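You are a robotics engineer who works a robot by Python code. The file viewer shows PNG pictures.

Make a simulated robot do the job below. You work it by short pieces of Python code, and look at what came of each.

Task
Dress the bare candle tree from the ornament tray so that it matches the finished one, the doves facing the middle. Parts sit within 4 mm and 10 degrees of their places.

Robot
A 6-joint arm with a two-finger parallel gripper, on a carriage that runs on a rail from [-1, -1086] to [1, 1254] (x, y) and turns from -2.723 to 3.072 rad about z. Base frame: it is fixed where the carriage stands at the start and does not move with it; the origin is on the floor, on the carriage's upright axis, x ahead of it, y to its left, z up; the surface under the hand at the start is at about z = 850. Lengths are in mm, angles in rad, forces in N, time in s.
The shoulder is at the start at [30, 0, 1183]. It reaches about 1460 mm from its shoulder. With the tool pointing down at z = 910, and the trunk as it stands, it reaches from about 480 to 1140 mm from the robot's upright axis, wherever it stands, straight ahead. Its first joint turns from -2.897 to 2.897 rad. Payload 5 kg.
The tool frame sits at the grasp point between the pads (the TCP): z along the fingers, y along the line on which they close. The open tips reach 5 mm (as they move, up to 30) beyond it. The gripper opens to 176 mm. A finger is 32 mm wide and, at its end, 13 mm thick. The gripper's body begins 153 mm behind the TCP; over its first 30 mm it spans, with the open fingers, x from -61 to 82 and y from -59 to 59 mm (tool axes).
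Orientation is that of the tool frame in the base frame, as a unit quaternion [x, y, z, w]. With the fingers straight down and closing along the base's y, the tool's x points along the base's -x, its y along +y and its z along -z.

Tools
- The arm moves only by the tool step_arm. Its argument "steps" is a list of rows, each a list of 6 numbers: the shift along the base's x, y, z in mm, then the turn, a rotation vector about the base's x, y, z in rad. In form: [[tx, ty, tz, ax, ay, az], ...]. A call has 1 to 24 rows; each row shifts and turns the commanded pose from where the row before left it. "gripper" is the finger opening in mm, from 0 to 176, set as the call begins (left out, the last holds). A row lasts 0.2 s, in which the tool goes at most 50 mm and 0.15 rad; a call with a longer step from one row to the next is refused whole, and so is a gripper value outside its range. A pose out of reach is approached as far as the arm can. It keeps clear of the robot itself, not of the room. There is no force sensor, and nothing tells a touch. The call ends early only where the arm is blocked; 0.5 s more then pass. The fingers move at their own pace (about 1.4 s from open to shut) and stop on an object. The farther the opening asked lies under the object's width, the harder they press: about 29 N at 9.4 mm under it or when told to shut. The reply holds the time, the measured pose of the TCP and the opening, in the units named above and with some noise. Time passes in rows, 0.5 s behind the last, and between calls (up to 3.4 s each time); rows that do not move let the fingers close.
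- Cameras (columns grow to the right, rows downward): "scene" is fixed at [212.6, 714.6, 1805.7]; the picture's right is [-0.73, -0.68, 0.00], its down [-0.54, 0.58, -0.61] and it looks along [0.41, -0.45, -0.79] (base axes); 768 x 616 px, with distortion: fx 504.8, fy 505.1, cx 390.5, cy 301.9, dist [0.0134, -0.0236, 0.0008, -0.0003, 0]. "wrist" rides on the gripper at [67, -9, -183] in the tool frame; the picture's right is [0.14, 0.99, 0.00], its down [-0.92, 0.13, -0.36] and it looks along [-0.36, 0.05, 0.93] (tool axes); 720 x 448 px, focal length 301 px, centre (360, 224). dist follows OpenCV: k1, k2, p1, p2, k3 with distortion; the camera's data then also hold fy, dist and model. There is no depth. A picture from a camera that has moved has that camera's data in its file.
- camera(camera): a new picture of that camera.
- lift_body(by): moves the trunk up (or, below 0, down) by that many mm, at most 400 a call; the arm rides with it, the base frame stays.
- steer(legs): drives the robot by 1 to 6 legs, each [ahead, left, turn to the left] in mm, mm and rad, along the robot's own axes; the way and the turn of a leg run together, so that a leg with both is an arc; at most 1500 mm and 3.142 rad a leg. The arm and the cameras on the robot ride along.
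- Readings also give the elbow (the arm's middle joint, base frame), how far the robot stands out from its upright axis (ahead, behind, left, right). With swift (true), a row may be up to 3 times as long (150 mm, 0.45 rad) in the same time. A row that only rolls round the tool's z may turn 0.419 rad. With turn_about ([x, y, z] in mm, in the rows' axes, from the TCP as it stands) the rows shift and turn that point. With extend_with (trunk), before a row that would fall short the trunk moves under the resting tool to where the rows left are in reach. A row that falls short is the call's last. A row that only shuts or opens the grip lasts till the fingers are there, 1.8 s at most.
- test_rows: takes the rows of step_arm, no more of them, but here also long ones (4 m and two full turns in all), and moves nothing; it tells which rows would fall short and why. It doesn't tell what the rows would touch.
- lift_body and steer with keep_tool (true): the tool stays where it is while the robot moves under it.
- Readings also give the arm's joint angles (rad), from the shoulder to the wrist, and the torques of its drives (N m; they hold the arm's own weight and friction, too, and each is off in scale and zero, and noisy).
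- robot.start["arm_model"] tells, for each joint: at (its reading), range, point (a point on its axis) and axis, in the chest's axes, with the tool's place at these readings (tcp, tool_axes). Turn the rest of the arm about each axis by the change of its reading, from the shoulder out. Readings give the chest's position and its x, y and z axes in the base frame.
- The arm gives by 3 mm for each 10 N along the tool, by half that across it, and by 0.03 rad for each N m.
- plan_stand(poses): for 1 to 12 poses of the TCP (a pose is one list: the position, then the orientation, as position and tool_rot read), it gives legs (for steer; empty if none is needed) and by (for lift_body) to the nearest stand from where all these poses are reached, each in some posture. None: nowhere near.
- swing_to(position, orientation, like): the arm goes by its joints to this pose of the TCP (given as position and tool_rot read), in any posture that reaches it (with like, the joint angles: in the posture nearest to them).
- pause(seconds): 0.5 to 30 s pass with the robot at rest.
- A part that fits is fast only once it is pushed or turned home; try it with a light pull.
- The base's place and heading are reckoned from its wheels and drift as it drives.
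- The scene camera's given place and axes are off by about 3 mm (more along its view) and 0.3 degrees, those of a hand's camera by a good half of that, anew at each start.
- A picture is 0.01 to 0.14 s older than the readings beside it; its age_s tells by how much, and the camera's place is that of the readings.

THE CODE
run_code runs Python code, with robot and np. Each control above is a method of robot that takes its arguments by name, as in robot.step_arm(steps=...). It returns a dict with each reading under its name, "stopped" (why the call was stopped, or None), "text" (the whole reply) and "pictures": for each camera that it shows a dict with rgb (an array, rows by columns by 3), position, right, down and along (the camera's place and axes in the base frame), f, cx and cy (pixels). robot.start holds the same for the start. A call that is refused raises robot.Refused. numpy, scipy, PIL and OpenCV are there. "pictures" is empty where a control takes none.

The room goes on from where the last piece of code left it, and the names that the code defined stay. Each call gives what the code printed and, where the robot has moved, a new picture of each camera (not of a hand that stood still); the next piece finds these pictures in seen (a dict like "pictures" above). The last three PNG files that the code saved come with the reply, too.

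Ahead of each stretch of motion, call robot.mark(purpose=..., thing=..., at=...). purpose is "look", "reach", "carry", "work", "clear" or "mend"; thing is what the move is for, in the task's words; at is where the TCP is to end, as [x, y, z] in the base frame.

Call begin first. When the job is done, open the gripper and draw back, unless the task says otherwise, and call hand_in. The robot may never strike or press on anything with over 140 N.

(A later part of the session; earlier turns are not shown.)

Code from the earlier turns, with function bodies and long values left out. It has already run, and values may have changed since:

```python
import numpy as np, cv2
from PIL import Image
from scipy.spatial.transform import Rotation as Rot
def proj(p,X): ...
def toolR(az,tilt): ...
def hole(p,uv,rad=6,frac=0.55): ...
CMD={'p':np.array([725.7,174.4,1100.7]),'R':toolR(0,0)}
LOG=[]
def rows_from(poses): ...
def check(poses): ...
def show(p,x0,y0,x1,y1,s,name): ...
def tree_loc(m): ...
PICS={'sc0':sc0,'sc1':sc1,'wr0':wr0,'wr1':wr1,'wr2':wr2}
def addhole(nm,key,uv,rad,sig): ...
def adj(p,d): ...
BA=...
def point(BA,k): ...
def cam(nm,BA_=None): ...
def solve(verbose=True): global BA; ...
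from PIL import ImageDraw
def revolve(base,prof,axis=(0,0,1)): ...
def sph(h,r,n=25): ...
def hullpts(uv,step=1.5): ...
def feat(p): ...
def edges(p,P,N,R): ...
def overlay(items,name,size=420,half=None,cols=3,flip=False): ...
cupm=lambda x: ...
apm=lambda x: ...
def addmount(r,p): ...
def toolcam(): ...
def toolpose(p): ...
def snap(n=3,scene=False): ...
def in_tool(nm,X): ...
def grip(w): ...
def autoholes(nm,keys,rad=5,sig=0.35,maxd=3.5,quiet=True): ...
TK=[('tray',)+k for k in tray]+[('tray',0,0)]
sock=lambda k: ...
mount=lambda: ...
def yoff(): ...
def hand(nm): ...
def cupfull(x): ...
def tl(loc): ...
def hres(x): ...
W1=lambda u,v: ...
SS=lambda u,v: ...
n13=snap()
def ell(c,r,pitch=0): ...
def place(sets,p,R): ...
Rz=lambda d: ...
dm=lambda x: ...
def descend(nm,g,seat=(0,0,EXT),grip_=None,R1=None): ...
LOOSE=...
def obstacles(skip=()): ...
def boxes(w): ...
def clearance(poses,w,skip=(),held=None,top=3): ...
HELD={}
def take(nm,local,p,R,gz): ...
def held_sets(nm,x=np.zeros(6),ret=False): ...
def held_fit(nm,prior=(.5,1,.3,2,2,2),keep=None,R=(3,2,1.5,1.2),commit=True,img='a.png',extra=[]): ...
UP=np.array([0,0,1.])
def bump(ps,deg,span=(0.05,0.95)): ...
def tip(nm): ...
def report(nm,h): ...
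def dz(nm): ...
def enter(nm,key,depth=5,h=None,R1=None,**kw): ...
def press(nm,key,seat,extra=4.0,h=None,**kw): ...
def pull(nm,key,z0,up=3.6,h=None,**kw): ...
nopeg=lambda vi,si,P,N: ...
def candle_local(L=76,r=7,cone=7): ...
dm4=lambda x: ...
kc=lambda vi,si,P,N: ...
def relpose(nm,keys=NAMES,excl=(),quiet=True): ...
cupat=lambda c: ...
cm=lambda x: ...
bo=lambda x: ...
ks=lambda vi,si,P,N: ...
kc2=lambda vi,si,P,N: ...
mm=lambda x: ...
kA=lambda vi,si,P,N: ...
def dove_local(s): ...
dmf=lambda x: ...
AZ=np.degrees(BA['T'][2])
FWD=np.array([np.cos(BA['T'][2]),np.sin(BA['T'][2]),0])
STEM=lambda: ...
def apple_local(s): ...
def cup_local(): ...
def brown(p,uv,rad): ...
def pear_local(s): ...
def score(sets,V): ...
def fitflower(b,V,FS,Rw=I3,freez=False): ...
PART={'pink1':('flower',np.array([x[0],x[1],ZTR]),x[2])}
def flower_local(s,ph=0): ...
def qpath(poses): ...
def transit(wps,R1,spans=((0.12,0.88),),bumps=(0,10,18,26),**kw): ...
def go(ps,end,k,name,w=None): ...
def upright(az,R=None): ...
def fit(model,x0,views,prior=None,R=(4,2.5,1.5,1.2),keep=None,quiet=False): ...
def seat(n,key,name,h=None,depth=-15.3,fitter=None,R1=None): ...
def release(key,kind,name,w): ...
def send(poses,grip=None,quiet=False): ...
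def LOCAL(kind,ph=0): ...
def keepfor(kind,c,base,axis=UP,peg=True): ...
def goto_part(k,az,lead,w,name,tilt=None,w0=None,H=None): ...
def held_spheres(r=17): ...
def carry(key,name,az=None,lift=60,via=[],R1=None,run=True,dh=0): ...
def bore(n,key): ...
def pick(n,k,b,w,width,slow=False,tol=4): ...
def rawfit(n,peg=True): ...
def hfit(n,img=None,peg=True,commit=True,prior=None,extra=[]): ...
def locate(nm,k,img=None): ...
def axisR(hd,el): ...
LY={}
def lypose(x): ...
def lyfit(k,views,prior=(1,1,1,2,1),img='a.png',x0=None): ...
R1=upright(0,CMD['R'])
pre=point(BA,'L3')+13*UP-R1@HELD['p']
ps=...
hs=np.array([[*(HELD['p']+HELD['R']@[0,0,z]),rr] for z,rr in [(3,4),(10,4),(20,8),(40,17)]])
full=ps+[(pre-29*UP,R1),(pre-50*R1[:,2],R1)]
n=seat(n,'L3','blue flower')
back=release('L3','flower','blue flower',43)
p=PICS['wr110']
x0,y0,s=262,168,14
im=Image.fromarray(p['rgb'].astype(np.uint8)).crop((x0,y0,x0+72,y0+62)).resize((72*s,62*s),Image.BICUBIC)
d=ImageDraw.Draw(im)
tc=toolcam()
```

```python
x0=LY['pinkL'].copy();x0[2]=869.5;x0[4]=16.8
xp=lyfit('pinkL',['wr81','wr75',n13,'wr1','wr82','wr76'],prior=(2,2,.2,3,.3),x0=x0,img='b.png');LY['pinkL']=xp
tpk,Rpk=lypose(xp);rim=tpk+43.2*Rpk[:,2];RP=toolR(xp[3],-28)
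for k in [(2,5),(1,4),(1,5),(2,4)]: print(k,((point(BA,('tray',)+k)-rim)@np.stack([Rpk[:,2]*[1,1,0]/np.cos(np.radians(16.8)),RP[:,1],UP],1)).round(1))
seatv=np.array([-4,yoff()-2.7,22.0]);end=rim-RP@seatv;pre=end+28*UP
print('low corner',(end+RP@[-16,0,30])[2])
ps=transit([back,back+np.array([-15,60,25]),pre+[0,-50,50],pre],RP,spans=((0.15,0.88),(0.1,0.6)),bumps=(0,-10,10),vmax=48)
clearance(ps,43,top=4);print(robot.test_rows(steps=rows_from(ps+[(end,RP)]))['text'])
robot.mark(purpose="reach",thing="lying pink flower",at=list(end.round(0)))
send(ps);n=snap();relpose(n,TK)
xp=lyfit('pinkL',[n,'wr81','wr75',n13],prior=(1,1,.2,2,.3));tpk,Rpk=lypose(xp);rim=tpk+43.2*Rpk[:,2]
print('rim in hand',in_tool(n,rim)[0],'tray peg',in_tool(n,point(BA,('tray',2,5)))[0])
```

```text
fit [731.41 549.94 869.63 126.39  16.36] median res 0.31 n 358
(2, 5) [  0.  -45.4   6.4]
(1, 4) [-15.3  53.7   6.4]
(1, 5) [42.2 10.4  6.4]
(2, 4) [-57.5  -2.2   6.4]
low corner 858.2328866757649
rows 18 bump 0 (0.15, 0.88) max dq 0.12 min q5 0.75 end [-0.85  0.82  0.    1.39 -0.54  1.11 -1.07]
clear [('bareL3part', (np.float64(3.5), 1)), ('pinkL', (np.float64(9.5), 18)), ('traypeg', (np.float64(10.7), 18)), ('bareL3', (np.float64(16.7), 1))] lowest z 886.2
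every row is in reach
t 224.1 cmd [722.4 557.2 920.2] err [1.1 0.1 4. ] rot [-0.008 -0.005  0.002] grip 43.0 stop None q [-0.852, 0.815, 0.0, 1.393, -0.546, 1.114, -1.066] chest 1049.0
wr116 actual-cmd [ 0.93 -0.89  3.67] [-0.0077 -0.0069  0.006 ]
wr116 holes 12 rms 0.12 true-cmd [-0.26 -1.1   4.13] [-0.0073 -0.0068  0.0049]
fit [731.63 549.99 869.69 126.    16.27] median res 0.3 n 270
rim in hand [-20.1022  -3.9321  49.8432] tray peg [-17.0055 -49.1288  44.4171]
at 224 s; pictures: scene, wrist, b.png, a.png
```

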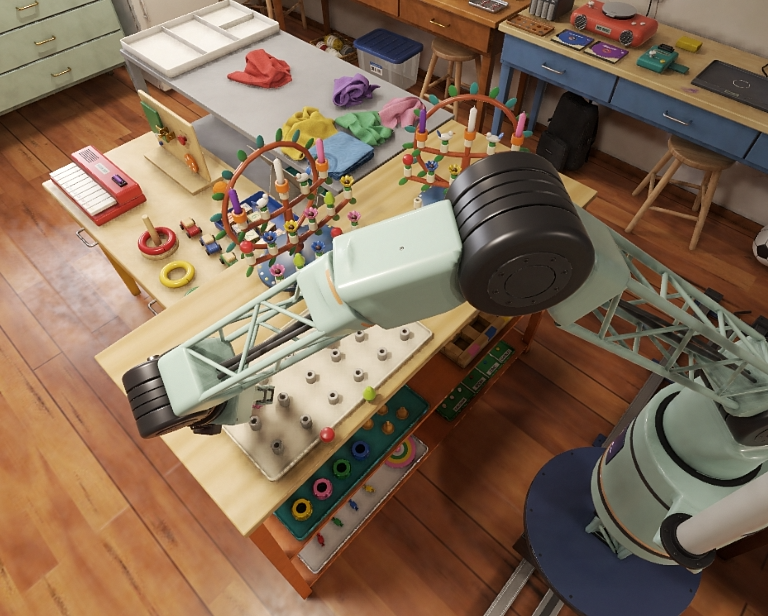

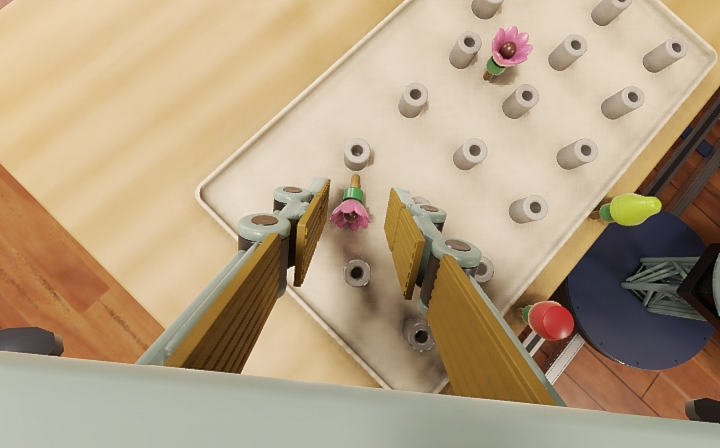

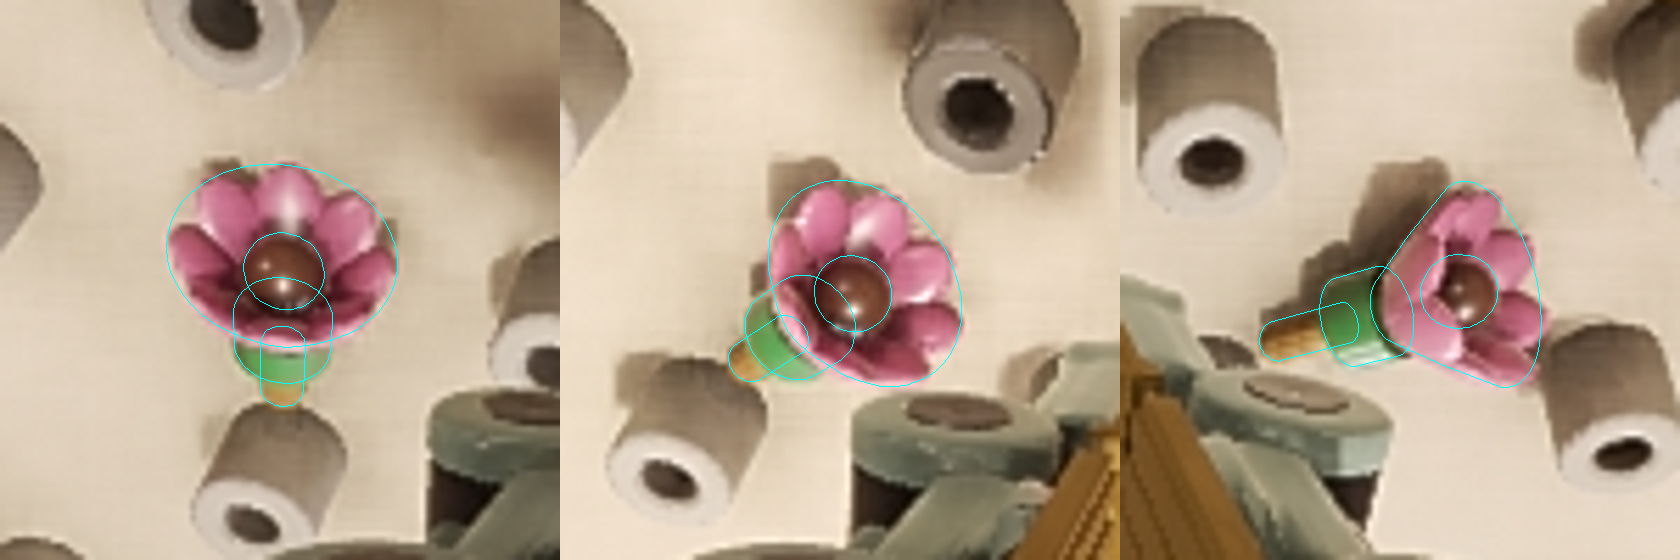

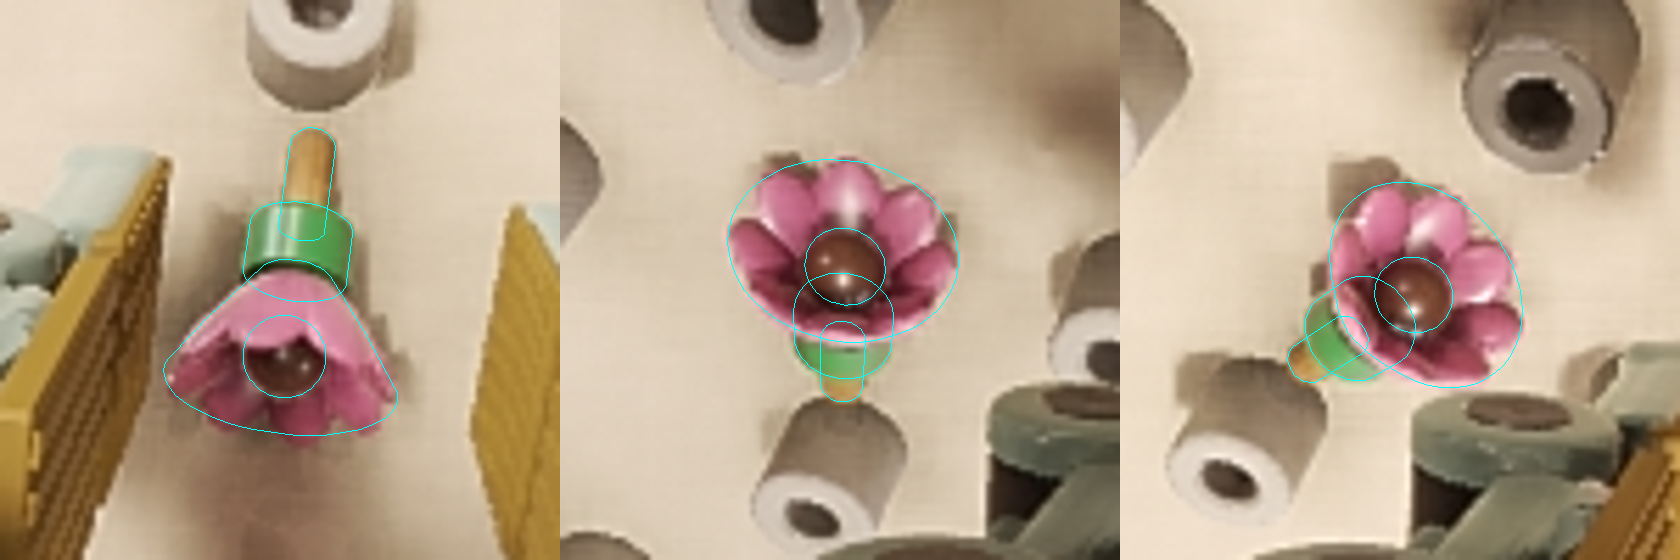

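```python
import inspect
print(in_tool(n,rim), LOOSE.keys(), PART)
```

```text
[[-20.1022  -3.9321  49.8432]] dict_keys(['pear2', 'apple2', 'pink1', 'pinkL']) {'pink1': ('flower', array([731.8461, 361.0017, 855.3   ]), np.float64(34.12108430275918)), 'pear2': ('pear', array([568.3537, 389.2976, 850.1   ]), 0), 'pear1': ('pear', array([557.1731, 173.5125, 850.1   ]), 0), 'apple1': ('apple', array([707.2506, 117.4733, 850.1   ]), 0), 'apple2': ('apple', array([564.3888, 506.0305, 850.1   ]), 0), 'cup1': ('cup', array([580.9274, 103.2896, 850.1   ]), 0), 'cup2': ('cup', array([567.3154, 616.8324, 850.1   ]), 0), 'yel1': ('flower', array([570.0142, 311.0594, 850.1   ]), np.float64(39.99220964503115)), 'yel2': ('flower', array([892.3489, 492.1133, 850.1   ]), np.float64(8.008725515933344)), 'pink2': ('flower', array([719.218 , 635.9055, 850.1   ]), np.float64(34.040360775954014)), 'blue1': ('flower', array([774.7138, 646.6568, 850.1   ]), np.float64(36.00005824960011)), 'cp': ('candle', array([782.0097, 305.6525, 859.058 ]), 0), 'cv': ('candle', array([781.5021, 260.8206, 858.9115]), 0)}
at 224 s; pictures: none, as the robot has not moved
```

```python
n=snap();relpose(n,TK)
from PIL import Image
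Image.fromarray(PICS[n]['rgb'].astype(np.uint8)).resize((1440,896)).save('w.png')
x=lyfit('pinkL',[n],x0=xp,prior=(1,1,.3,2,.5));print(x)
```

```text
wr117 actual-cmd [ 0.93 -0.89  3.67] [-0.0077 -0.0069  0.006 ]
wr117 holes 12 rms 0.12 true-cmd [-0.26 -1.09  4.13] [-0.0073 -0.0068  0.0049]
fit [731.71 550.03 869.69 125.57  16.34] median res 0.23 n 87
[731.7137 550.0316 869.6922 125.5679  16.3424]
at 224 s; pictures: w.png, a.png
```

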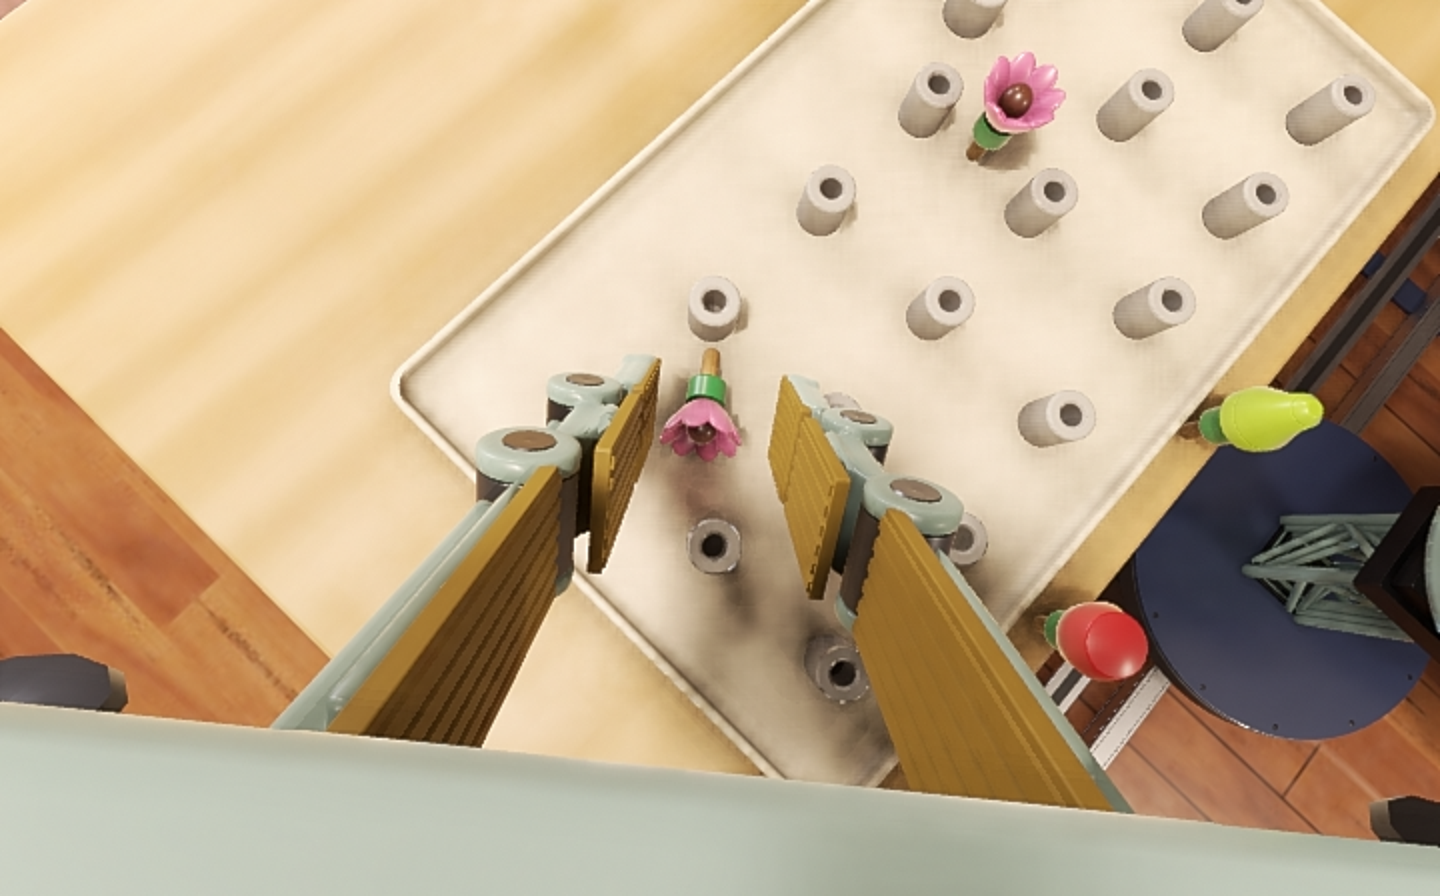

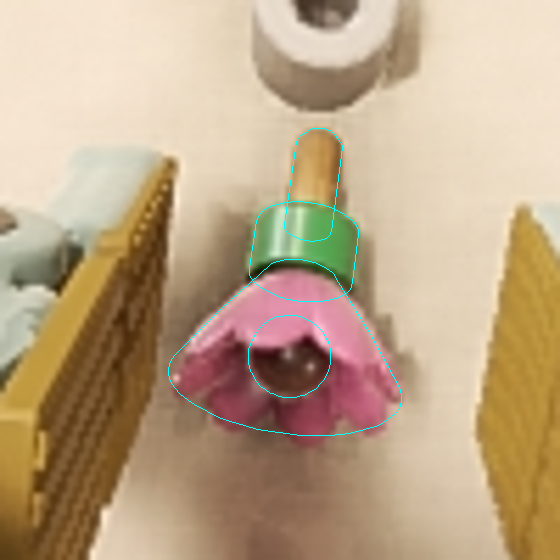

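```python
xp=x;tpk,Rpk=lypose(xp);rim=tpk+43.2*Rpk[:,2]
tp,tR=hand(n);d=rim-(tp+tR@seatv);print('d',d, 'rim in hand',in_tool(n,rim))
for k in TK:
    L=(point(BA,k)-(tp+d))@tR
    if np.linalg.norm(L)<110: print(k,point(BA,k).round(1),L.round(1))
print('yoff',yoff(),LOG[-1][0]['grip_width'])
for s in(-16,16): print((tp+d+tR@[s,0,30]).round(1))
```

```text
d [  0.4483   1.3412 -32.149 ] rim in hand [[-20.0832  -4.0508  49.85  ]]
('tray', 0, 4) [624.7 510.2 877.3] [-25.1 106.8   3.2]
('tray', 0, 5) [625.5 582.  877.3] [-75.3  63.2 -24.1]
('tray', 1, 4) [694.6 509.4 877.3] [12.1 51.2 23.5]
('tray', 1, 5) [695.4 581.2 877.3] [-38.1   7.6  -3.8]
('tray', 2, 4) [764.6 508.6 877.3] [49.3 -4.5 43.8]
('tray', 2, 5) [765.4 580.5 877.3] [ -0.9 -48.   16.6]
yoff -0.2263861780659715 43.0
[722.8 557.3 858.2]
[739.6 534.7 873.5]
at 224 s; pictures: none, as the robot has not moved
```

```python
p0=CMD['p'].copy()
robot.mark(purpose="reach",thing="lying pink flower",at=list((p0+d).round(0)))
send([(p0+[d[0]*.7,d[1]*.7,-5],RP),(p0+[d[0],d[1],-13],RP),(p0+[d[0],d[1],-18],RP)],quiet=True)
n=snap();relpose(n,TK);x=lyfit('pinkL',[n,'wr117'],x0=xp,prior=(1,1,.3,2,.5))
tpk,Rpk=lypose(x);rim=tpk+43.2*Rpk[:,2];print('rim',in_tool(n,rim),'peg',in_tool(n,point(BA,('tray',2,5))))
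tp,tR=hand(n);d=rim-(tp+tR@seatv);print('d',d)
```

```text
wr118 actual-cmd [ 1.   -0.78  2.43] [-0.0001 -0.0038  0.0031]
wr118 holes 12 rms 0.15 true-cmd [ 0.38 -0.99  2.71] [ 0.0009 -0.0043  0.0025]
fit [731.76 549.98 869.69 125.93  16.52] median res 0.26 n 176
rim [[-10.0219  -2.2321  33.1465]] peg [[ -7.2104 -47.3532  27.7229]]
d [ -0.5534  -0.3348 -12.6717]
at 225 s; pictures: scene, wrist, a.png
```

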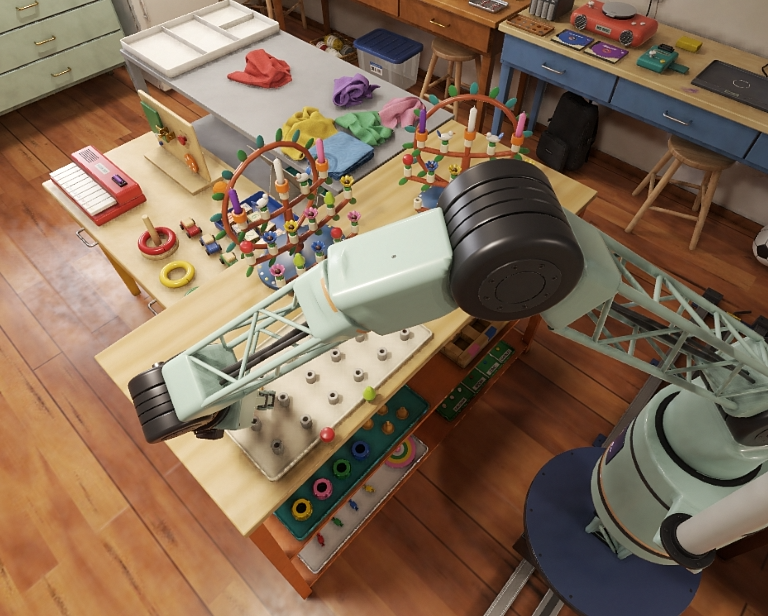

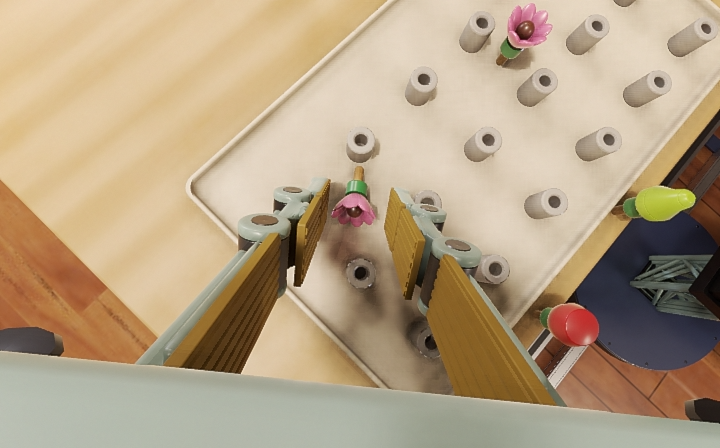

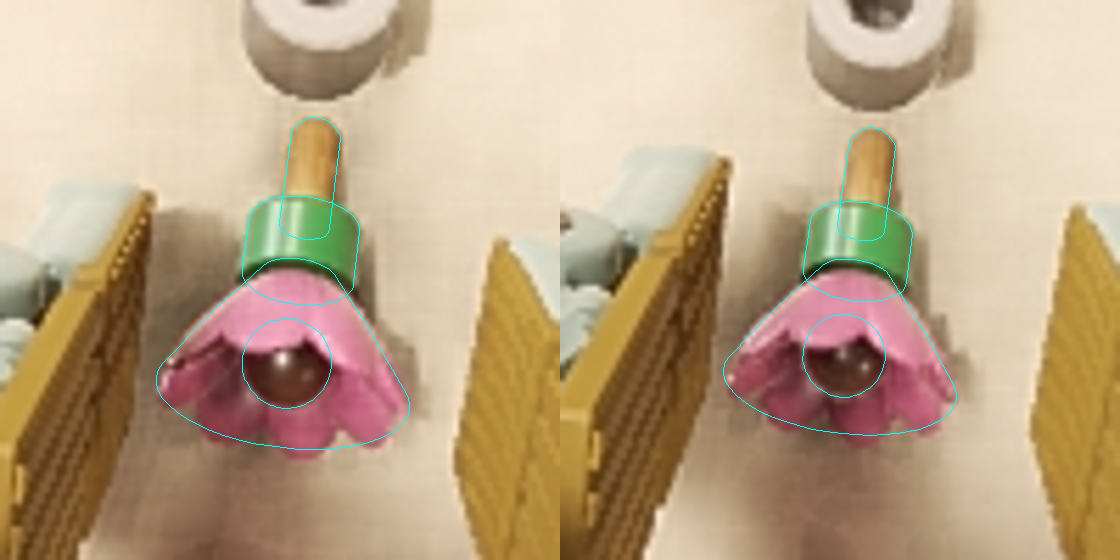

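```python
xp=x;p0=CMD['p'].copy()
send([(p0+[d[0]*.7,d[1]*.7,-6],RP),(p0+d,RP)],quiet=True)
n=snap();relpose(n,TK);x=lyfit('pinkL',[n],x0=xp,prior=(1,1,.3,2,.5))
tpk,Rpk=lypose(x);rim=tpk+43.2*Rpk[:,2];print('rim',in_tool(n,rim),'peg',in_tool(n,point(BA,('tray',2,5))))
tp,tR=hand(n);print('low corner',(tp+tR@[-16,0,30]).round(1))
```

```text
wr119 actual-cmd [ 2.05 -1.01  5.71] [ 0.0012 -0.0093  0.0012]
wr119 holes 11 rms 0.14 true-cmd [ 1.13 -0.96  4.89] [ 0.0025 -0.0096  0.0011]
fit [731.66 549.95 869.68 126.2   16.6 ] median res 0.22 n 99
rim [[-5.4791 -2.068  23.7043]] peg [[ -2.7948 -47.3386  18.4774]]
low corner [723.7 557.4 860.5]
at 226 s; pictures: scene, wrist, a.png
```

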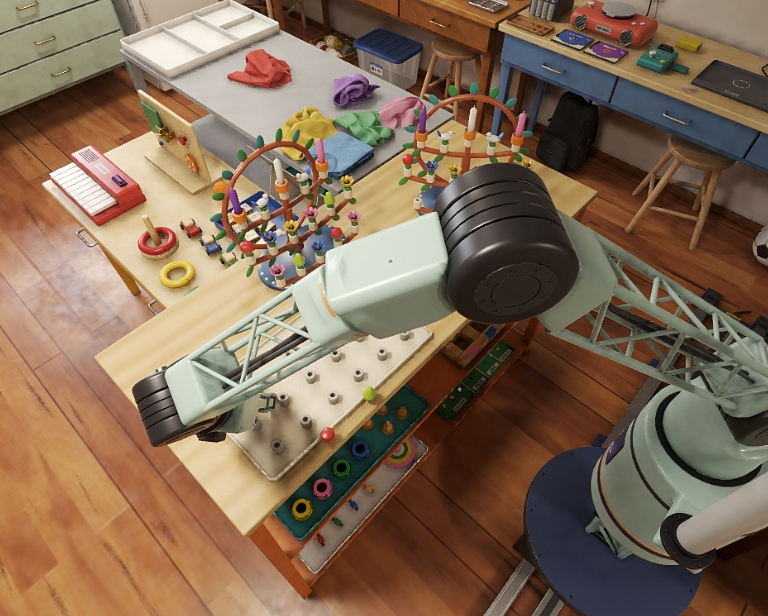

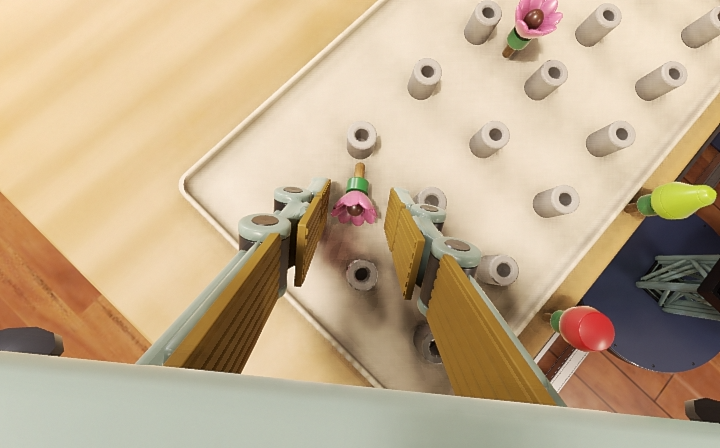

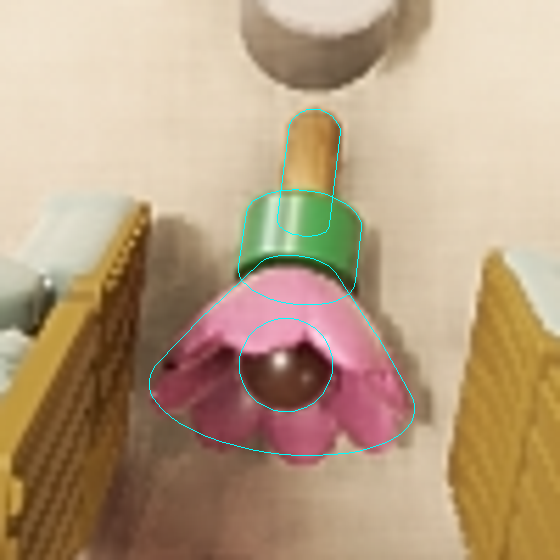

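```python
xp=x;take(n,LOCAL('flower'),*lypose(x),43.);HELD['kind']='flower';HELD['n0']=n
r=grip(18);n=snap();relpose(n,TK);hfit(n,'b.png')
print(HELD['p'].round(2),HELD['R'][:,2].round(3), (HELD['p']+43.2*HELD['R'][:,2]).round(2))
```

```text
grip 32.9 t 226.7 None
wr120 actual-cmd [2.19 0.79 2.57] [-0.0029 -0.0027  0.0015]
wr120 holes 11 rms 0.17 true-cmd [ 0.97 -0.62  2.92] [-0.0025 -0.0031  0.0016]
bias [ 0.22 -0.13  0.04 -0.26 -0.42  0.  ]
in-hand since grip: shift [1.16 1.56 0.03] turn deg [ 3.7  2.3 -0. ]
[27.51 -2.11 52.9 ] [-0.737  0.037 -0.675] [-4.32 -0.5  23.74]
at 227 s; pictures: scene, wrist, b.png
```

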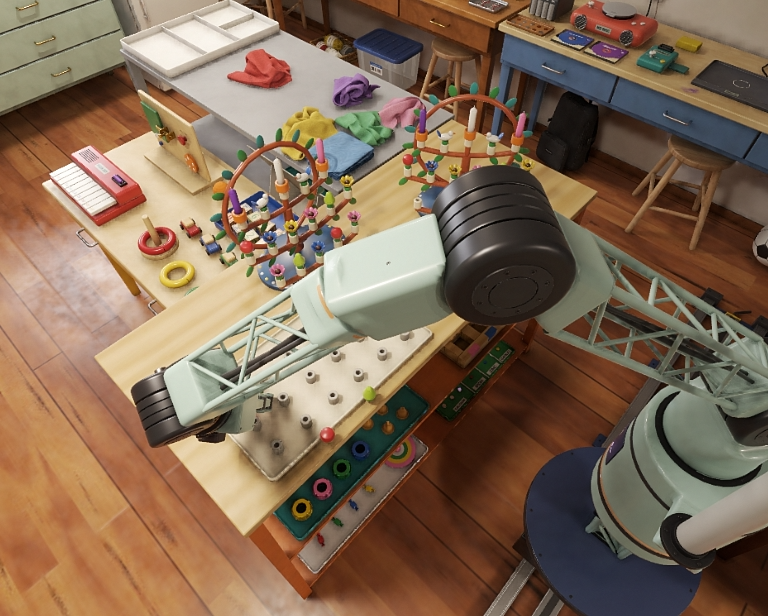

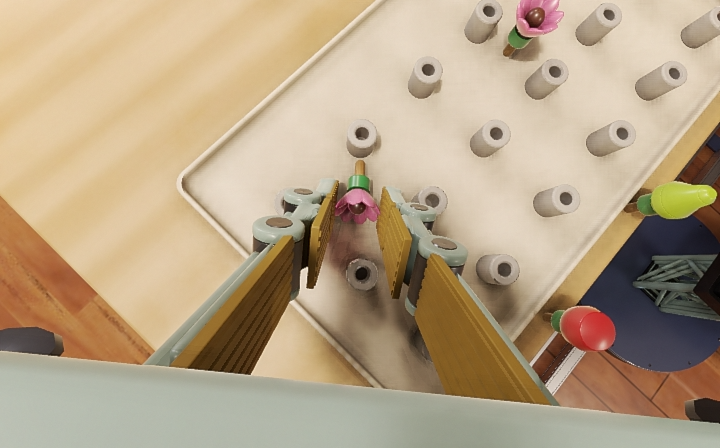

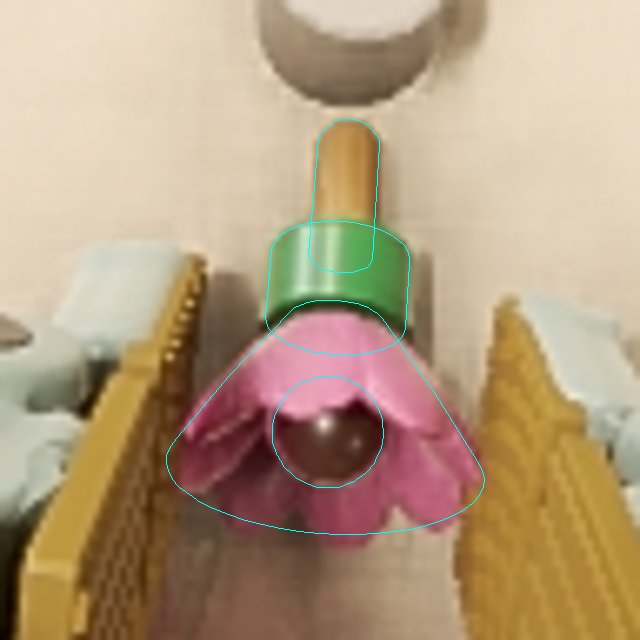

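```python
LOOSE.pop('pinkL')
R1=upright(0,toolR(AZ,47));print(R1.round(3), point(BA,'L1'),point(BA,'L5'),CMD['p'])
pre=point(BA,'L1')+13*UP-R1@HELD['p'];print('pre',pre)
print('rot',np.degrees(Rot.from_matrix(R1@CMD['R'].T).as_rotvec()).round(1),np.degrees(Rot.from_matrix(R1@CMD['R'].T).magnitude()))
print(LOG[-1][0]['joint angles'])
try:
    ps=carry('L1','pink flower',R1=R1,lift=90,run=False)
    print(qpath(ps).round(2))
    print(np.array([p for p,_ in ps]).round(0))
except Exception as e: print('err',e)
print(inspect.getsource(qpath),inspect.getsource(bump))
```

```text
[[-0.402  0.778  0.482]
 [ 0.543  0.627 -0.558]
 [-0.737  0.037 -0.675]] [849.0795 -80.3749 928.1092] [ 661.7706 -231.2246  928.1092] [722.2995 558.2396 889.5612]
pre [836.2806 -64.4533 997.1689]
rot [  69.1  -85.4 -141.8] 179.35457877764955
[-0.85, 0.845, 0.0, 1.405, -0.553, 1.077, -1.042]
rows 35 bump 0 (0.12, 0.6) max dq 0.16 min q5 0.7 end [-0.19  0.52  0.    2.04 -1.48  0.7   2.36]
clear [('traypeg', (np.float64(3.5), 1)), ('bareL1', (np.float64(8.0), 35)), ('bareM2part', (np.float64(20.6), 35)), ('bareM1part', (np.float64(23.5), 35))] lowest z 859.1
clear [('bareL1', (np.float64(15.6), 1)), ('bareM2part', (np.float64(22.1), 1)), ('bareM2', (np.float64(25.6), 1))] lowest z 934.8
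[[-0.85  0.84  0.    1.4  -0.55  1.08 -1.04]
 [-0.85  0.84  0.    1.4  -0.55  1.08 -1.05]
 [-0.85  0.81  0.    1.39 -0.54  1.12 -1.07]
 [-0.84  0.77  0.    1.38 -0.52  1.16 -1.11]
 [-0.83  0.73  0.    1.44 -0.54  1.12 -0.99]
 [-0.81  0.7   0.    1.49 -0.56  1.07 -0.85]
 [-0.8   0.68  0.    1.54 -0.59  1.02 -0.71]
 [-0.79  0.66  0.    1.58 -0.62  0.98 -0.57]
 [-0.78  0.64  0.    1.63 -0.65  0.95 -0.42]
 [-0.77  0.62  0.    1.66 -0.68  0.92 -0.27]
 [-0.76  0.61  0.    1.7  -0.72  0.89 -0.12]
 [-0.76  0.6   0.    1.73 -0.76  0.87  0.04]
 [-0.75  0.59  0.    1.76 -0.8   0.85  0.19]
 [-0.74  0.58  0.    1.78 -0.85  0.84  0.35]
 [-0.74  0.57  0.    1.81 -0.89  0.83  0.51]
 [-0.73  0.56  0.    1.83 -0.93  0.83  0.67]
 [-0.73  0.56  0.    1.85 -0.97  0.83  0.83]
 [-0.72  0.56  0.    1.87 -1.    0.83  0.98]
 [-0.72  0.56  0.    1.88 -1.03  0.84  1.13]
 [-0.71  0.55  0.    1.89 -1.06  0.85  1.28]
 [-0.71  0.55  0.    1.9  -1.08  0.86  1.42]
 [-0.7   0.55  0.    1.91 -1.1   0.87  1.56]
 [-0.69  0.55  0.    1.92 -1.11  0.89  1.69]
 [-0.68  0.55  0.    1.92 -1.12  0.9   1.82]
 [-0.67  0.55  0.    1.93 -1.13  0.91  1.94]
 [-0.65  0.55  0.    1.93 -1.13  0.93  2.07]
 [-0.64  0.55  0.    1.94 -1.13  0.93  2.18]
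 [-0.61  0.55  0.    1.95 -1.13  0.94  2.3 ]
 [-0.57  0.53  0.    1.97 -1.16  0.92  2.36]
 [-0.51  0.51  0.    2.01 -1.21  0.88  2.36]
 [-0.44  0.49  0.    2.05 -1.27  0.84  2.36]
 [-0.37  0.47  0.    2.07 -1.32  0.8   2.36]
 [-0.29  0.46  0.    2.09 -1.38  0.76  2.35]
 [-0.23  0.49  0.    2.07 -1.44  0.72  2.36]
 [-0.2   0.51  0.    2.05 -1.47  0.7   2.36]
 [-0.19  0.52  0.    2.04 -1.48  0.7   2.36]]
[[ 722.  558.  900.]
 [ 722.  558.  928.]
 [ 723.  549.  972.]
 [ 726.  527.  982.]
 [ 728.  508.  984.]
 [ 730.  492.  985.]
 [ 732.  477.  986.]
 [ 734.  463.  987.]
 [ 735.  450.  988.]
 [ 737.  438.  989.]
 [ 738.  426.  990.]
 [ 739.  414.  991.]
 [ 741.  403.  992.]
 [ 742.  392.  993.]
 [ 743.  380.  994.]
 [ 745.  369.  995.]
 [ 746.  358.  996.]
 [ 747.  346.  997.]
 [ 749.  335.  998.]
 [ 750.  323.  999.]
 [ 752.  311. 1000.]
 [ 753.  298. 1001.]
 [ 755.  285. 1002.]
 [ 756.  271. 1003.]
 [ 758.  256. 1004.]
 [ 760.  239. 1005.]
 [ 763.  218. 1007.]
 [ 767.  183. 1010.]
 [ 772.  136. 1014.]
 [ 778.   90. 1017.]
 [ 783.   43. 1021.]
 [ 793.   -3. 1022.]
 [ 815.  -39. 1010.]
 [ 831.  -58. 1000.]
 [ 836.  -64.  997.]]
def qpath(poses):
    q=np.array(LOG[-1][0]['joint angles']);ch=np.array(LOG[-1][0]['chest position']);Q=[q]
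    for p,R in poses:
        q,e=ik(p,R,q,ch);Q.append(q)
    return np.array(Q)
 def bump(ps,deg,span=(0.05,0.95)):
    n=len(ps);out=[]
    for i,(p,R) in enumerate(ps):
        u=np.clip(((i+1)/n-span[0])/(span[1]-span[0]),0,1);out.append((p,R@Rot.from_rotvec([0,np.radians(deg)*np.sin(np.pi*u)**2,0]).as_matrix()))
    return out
at 227 s; pictures: none, as the robot has not moved
```

```python
def timed(wps,R1,N,head=(0,0,.45,.9),tail=(.8,.45,.15),vh=(.35,.8,1),vt=(.8,.45,.15),blend=35):
    pts=[CMD['p']]+[np.array(w,float) for w in wps];R0_=CMD['R'];dense=[pts[0]]
    for i in range(1,len(pts)-1):
        a,b,c=pts[i-1],pts[i],pts[i+1];la,lc=np.linalg.norm(a-b),np.linalg.norm(c-b)
        ra=min(blend,la*.5);rc=min(blend,lc*.5);s,e=b+(a-b)/la*ra,b+(c-b)/lc*rc
        dense+=[(1-t)**2*s+2*t*(1-t)*b+t*t*e for t in np.linspace(0,1,15)]
    dense=np.array(dense+[pts[-1]]);L=np.r_[0,np.cumsum(np.linalg.norm(np.diff(dense,axis=0),axis=1)+1e-9)]
    v=np.r_[vh,np.ones(N-len(vh)-len(vt)),vt];w=np.r_[head,np.ones(N-len(head)-len(tail)),tail]
    s=np.cumsum(v)/v.sum()*L[-1];a=np.cumsum(w)/w.sum();rv=Rot.from_matrix(R1@R0_.T).as_rotvec()
    print('step',(L[-1]/v.sum()).round(1),'turn',(np.linalg.norm(rv)/w.sum()).round(3))
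    return [(np.array([np.interp(x,L,dense[:,k]) for k in range(3)]),Rot.from_rotvec(rv*y).as_matrix()@R0_) for x,y in zip(s,a)]
for da in (0,10,15,20,25):
    R1=upright(0,toolR(AZ+da,47));pre=point(BA,'L1')+13*UP-R1@HELD['p']
    ps=timed([CMD['p']+95*UP,pre-75*FWD+28*UP,pre],R1,24,head=(0,.15,.6),tail=(.8,.35),vh=(.5,.9),vt=(.8,.5,.2))
    print(da,qpath(ps)[-1].round(2));clearance(ps,33,held=held_spheres(17),top=5)
    c0=dict(CMD);CMD.update(p=pre,R=R1);clearance([(pre-29*UP,R1)],45,top=3);CMD.update(c0)
```

```text
step 33.3 turn 0.15
0 [-0.19  0.52  0.    2.04 -1.48  0.7   2.36]
clear [('traypeg', (np.float64(3.5), 1)), ('bareL1', (np.float64(8.0), 24)), ('bareM2part', (np.float64(20.6), 24)), ('bareM1part', (np.float64(23.5), 24)), ('bareM1', (np.float64(26.2), 24))] lowest z 861.1
clear [('bareL1', (np.float64(15.7), 1)), ('bareM2part', (np.float64(22.1), 1)), ('bareM2', (np.float64(25.6), 1))] lowest z 934.8
step 33.4 turn 0.143
10 [-0.14  0.48  0.    2.12 -1.73  0.58  2.44]
clear [('traypeg', (np.float64(3.5), 1)), ('bareL1', (np.float64(8.0), 24)), ('bareM2part', (np.float64(15.9), 24)), ('bareM2', (np.float64(26.8), 24)), ('bareM1part', (np.float64(27.8), 24))] lowest z 861.1
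clear [('bareL1', (np.float64(15.7), 1)), ('bareM2part', (np.float64(16.6), 1)), ('bareM2', (np.float64(19.7), 1))] lowest z 934.8
step 33.5 turn 0.14
15 [-0.12  0.47  0.    2.16 -1.88  0.53  2.5 ]
clear [('traypeg', (np.float64(3.5), 1)), ('bareL1', (np.float64(8.0), 24)), ('bareM2part', (np.float64(13.9), 24)), ('bareM2', (np.float64(25.1), 24)), ('bareM1part', (np.float64(28.0), 24))] lowest z 861.1
clear [('bareM2part', (np.float64(14.0), 1)), ('bareL1', (np.float64(15.7), 1)), ('bareM2', (np.float64(16.9), 1))] lowest z 934.8
step 33.5 turn 0.137
20 [-0.08  0.45  0.    2.19 -2.05  0.48  2.58]
clear [('traypeg', (np.float64(3.5), 1)), ('bareL1', (np.float64(8.0), 24)), ('bareM2part', (np.float64(12.2), 24)), ('bareM2', (np.float64(23.7), 24)), ('bareM1part', (np.float64(28.0), 24))] lowest z 861.1
clear [('bareM2part', (np.float64(11.6), 1)), ('bareM2', (np.float64(14.3), 1)), ('bareL1', (np.float64(15.7), 1))] lowest z 934.8
step 33.6 turn 0.133
25 [-0.05  0.44  0.    2.22 -2.24  0.44  2.67]
clear [('traypeg', (np.float64(3.5), 1)), ('bareL1', (np.float64(8.0), 24)), ('bareM2part', (np.float64(10.9), 24)), ('bareM2', (np.float64(22.7), 24)), ('bareM1part', (np.float64(28.0), 24))] lowest z 861.1
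clear [('bareM2part', (np.float64(9.6), 1)), ('bareM2', (np.float64(12.1), 1)), ('bareL1', (np.float64(15.7), 1))] lowest z 934.8
at 227 s; pictures: none, as the robot has not moved
```

```python
R1=upright(0,toolR(AZ+8,47));pre=point(BA,'L1')+14*UP-R1@HELD['p']
ps=timed([CMD['p']+95*UP,pre-75*FWD+28*UP,pre],R1,24,head=(0,.15,.6),tail=(.8,.35),vh=(.5,.9),vt=(.8,.5,.2))
clearance(ps,33,held=held_spheres(17),top=6)
robot.mark(purpose="carry",thing="pink flower",at=list((pre-29*UP).round(0)))
r=send(ps);n=snap();relpose(n);hfit(n,'c.png',extra=sock('L1'));report(n,point(BA,'L1'));print(r['grip_width'])
```

```text
step 33.4 turn 0.144
clear [('traypeg', (np.float64(3.5), 1)), ('bareL1', (np.float64(9.0), 24)), ('bareM2part', (np.float64(16.8), 24)), ('bareM1part', (np.float64(26.7), 24)), ('bareM2', (np.float64(28.1), 24)), ('bareM1', (np.float64(29.4), 24))] lowest z 861.1
t 232.0 cmd [834.2 -66.4 998.2] err [ 0.3 -1.5  1. ] rot [ 0.001  0.001 -0.001] grip 32.9 stop None q [-0.15, 0.485, 0.0, 2.105, -1.66, 0.604, 2.407] chest 1049.0
wr121 actual-cmd [1.36 0.46 2.69] [-0.0007  0.0006 -0.0027]
wr121 holes 2 rms 0.41 true-cmd [ 1.28 -0.14  1.05] [-0.0004  0.0008 -0.0026]
in-hand since grip: shift [1.31 2.02 0.02] turn deg [ 4.6  1.9 -0. ]
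tip-hole [ 1.28 -0.34 14.97] tilt 0.8 axis [0.004 0.013] heading -46.2
32.9
at 232 s; pictures: scene, wrist, c.png
```

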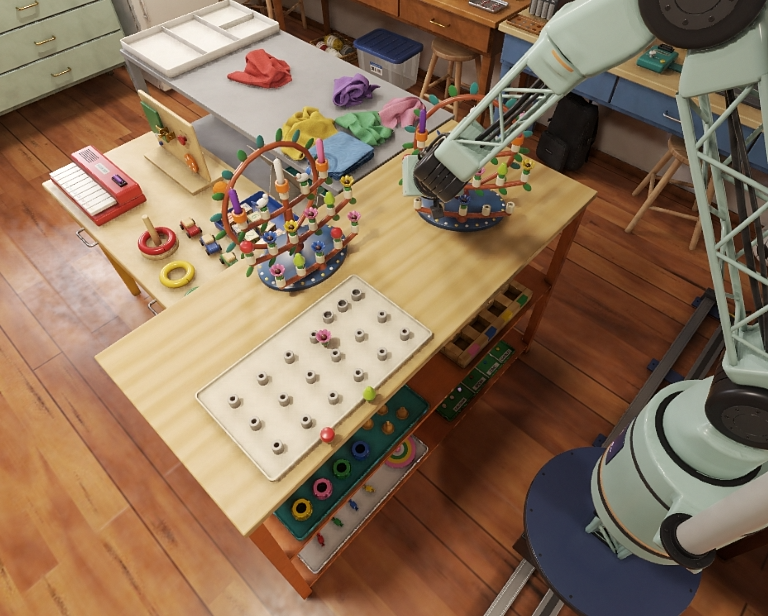

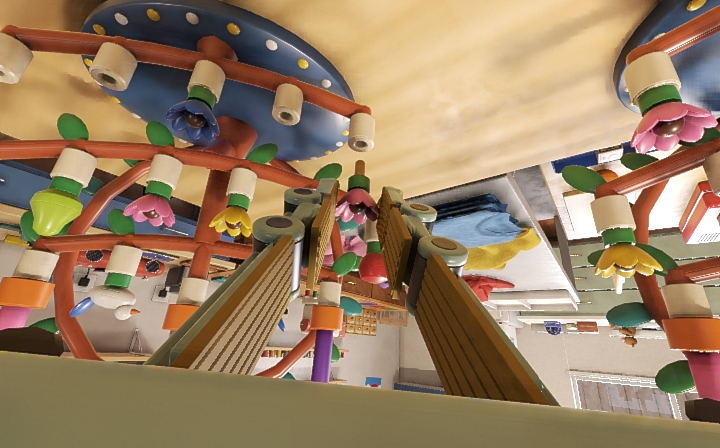

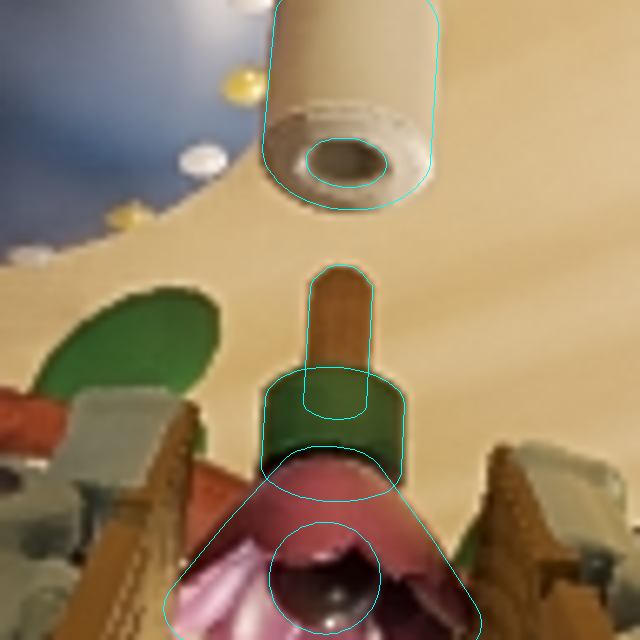

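```python
n=seat(n,'L1','pink flower')
```

```text
wr122 actual-cmd [ 2.65 -1.6   1.87] [ 0.0006  0.003  -0.0029]
wr122 holes 2 rms 0.34 true-cmd [ 2.23 -1.07  0.71] [ 0.0008  0.0036 -0.0026]
in-hand since grip: shift [1.08 1.86 0.04] turn deg [ 4.2  4.8 -0. ]
tip-hole [ 0.8  -0.86 -5.9 ] tilt 0.8 axis [0.007 0.012] heading -46.2
wr123 actual-cmd [ 1.63 -1.04  3.02] [-0.0024  0.0008 -0.0027]
wr123 holes 2 rms 0.18 true-cmd [ 1.36 -0.94  2.5 ] [-0.0023  0.0011 -0.0026]
in-hand since grip: shift [1.28 1.79 0.04] turn deg [ 4.5  5.6 -0. ]
tip-hole [ -0.34  -0.48 -16.22] tilt 0.9 axis [0.005 0.015] heading -46.2
give 1.8
at 234 s; pictures: scene, wrist, a.png, b.png
```

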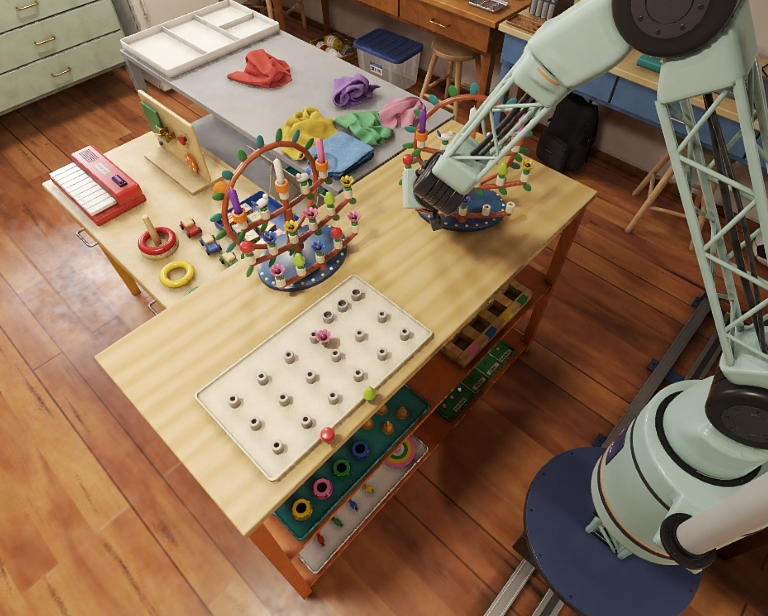

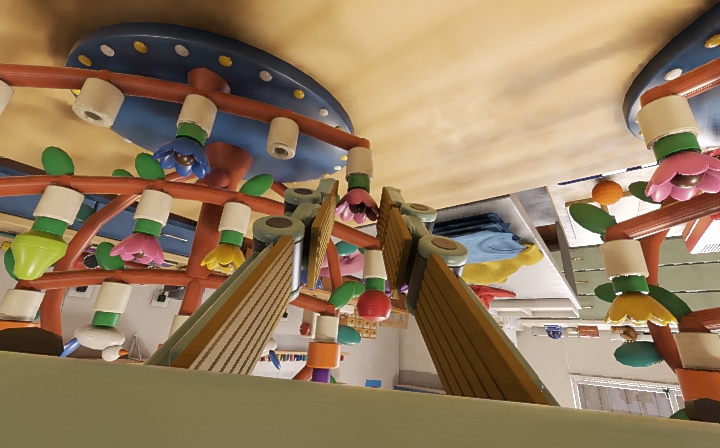

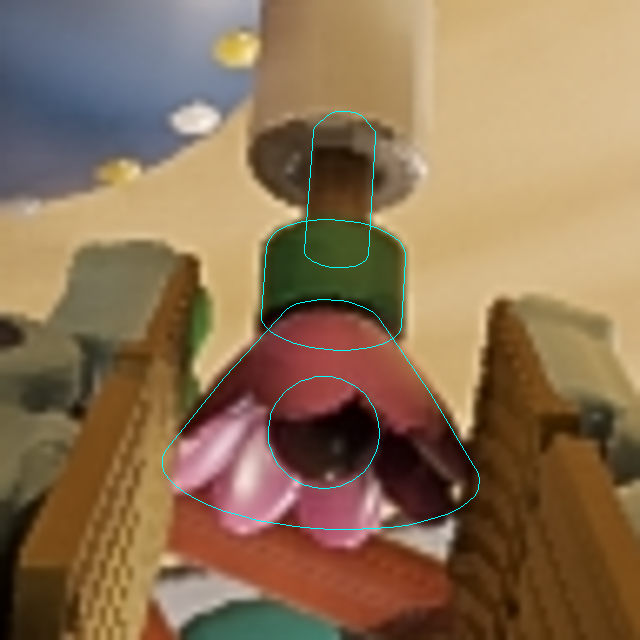

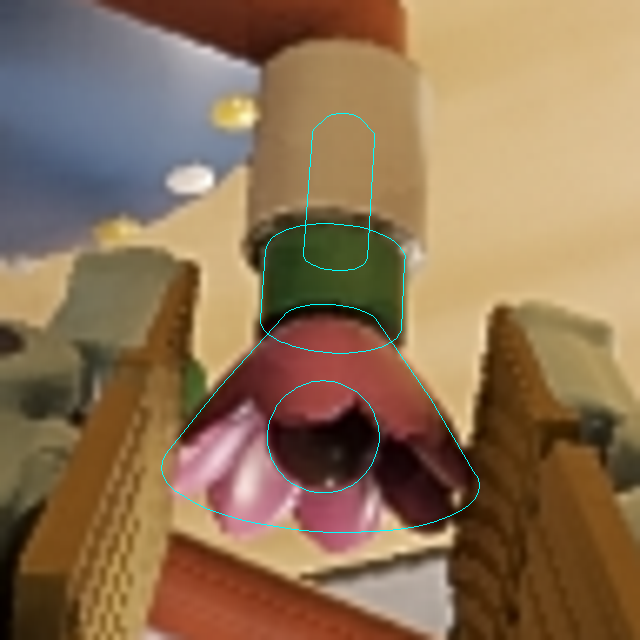

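```python
back=release('L1','flower','pink flower',44)
ps,end=goto_part('apple2',AZ,[back,back-70*FWD],44,'apple')
print(np.array([p for p,_ in ps]).round(0),end)
```

```text
grip 43.9 t 234.8 None
rows 17 bump 0 (0.15, 0.88) max dq 0.13 min q5 0.61 end [-0.95  0.6   0.    1.77 -0.52  0.96  2.19]
clear [('bareL1part', (np.float64(4.9), 1)), ('bareL1', (np.float64(17.3), 1)), ('apple2', (np.float64(18.3), 17)), ('bareL2', (np.float64(24.8), 1))] lowest z 917.3
clear [('traypeg', (np.float64(14.9), 1))] lowest z 872.3
[[827. -61. 972.]
 [811. -45. 989.]
 [782. -13. 998.]
 [757.  26. 998.]
 [739.  68. 997.]
 [722. 111. 996.]
 [705. 154. 996.]
 [687. 196. 995.]
 [670. 239. 995.]
 [653. 282. 994.]
 [636. 324. 993.]
 [618. 367. 993.]
 [601. 410. 992.]
 [584. 452. 990.]
 [569. 489. 974.]
 [562. 507. 957.]
 [559. 513. 951.]] [559.2635 512.7555 906.2262]
at 235 s; pictures: scene, wrist
```

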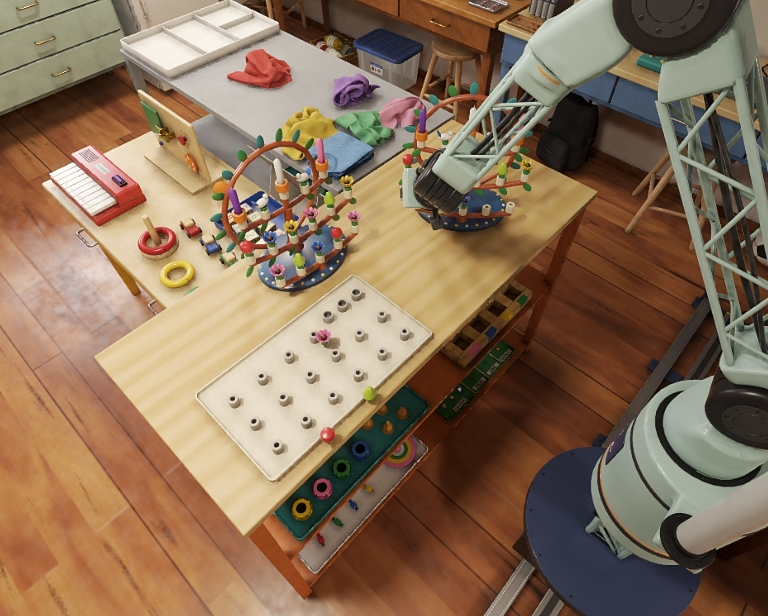

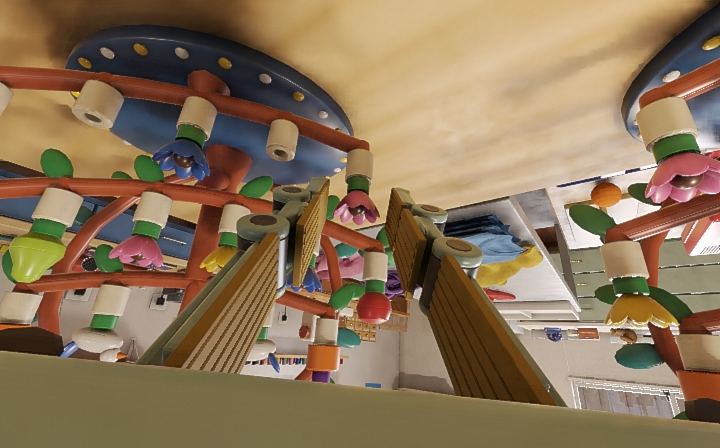

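```python
n,b=go(ps,end,'apple2','apple');print(b,PART['apple2'][1])
```

```text
t 238.6 cmd [559.3 512.8 951.2] err [-0.9 -2.5  1.2] rot [-0.005  0.005 -0.005] grip 43.9 stop None q [-0.953, 0.599, 0.0, 1.77, -0.513, 0.972, 2.183] chest 1049.0
wr124 actual-cmd [ 0.17 -0.53  1.49] [-0.0035  0.0053 -0.003 ]
wr124 holes 5 rms 0.08 true-cmd [ 0.48 -1.71  1.82] [-0.0041  0.0053 -0.0034]
apple2 seen at [564.94 505.34] moved [ 0.56 -0.69]
[564.6108 505.754  850.1   ] [564.3888 506.0305 850.1   ]
at 239 s; pictures: scene, wrist, a.png
```

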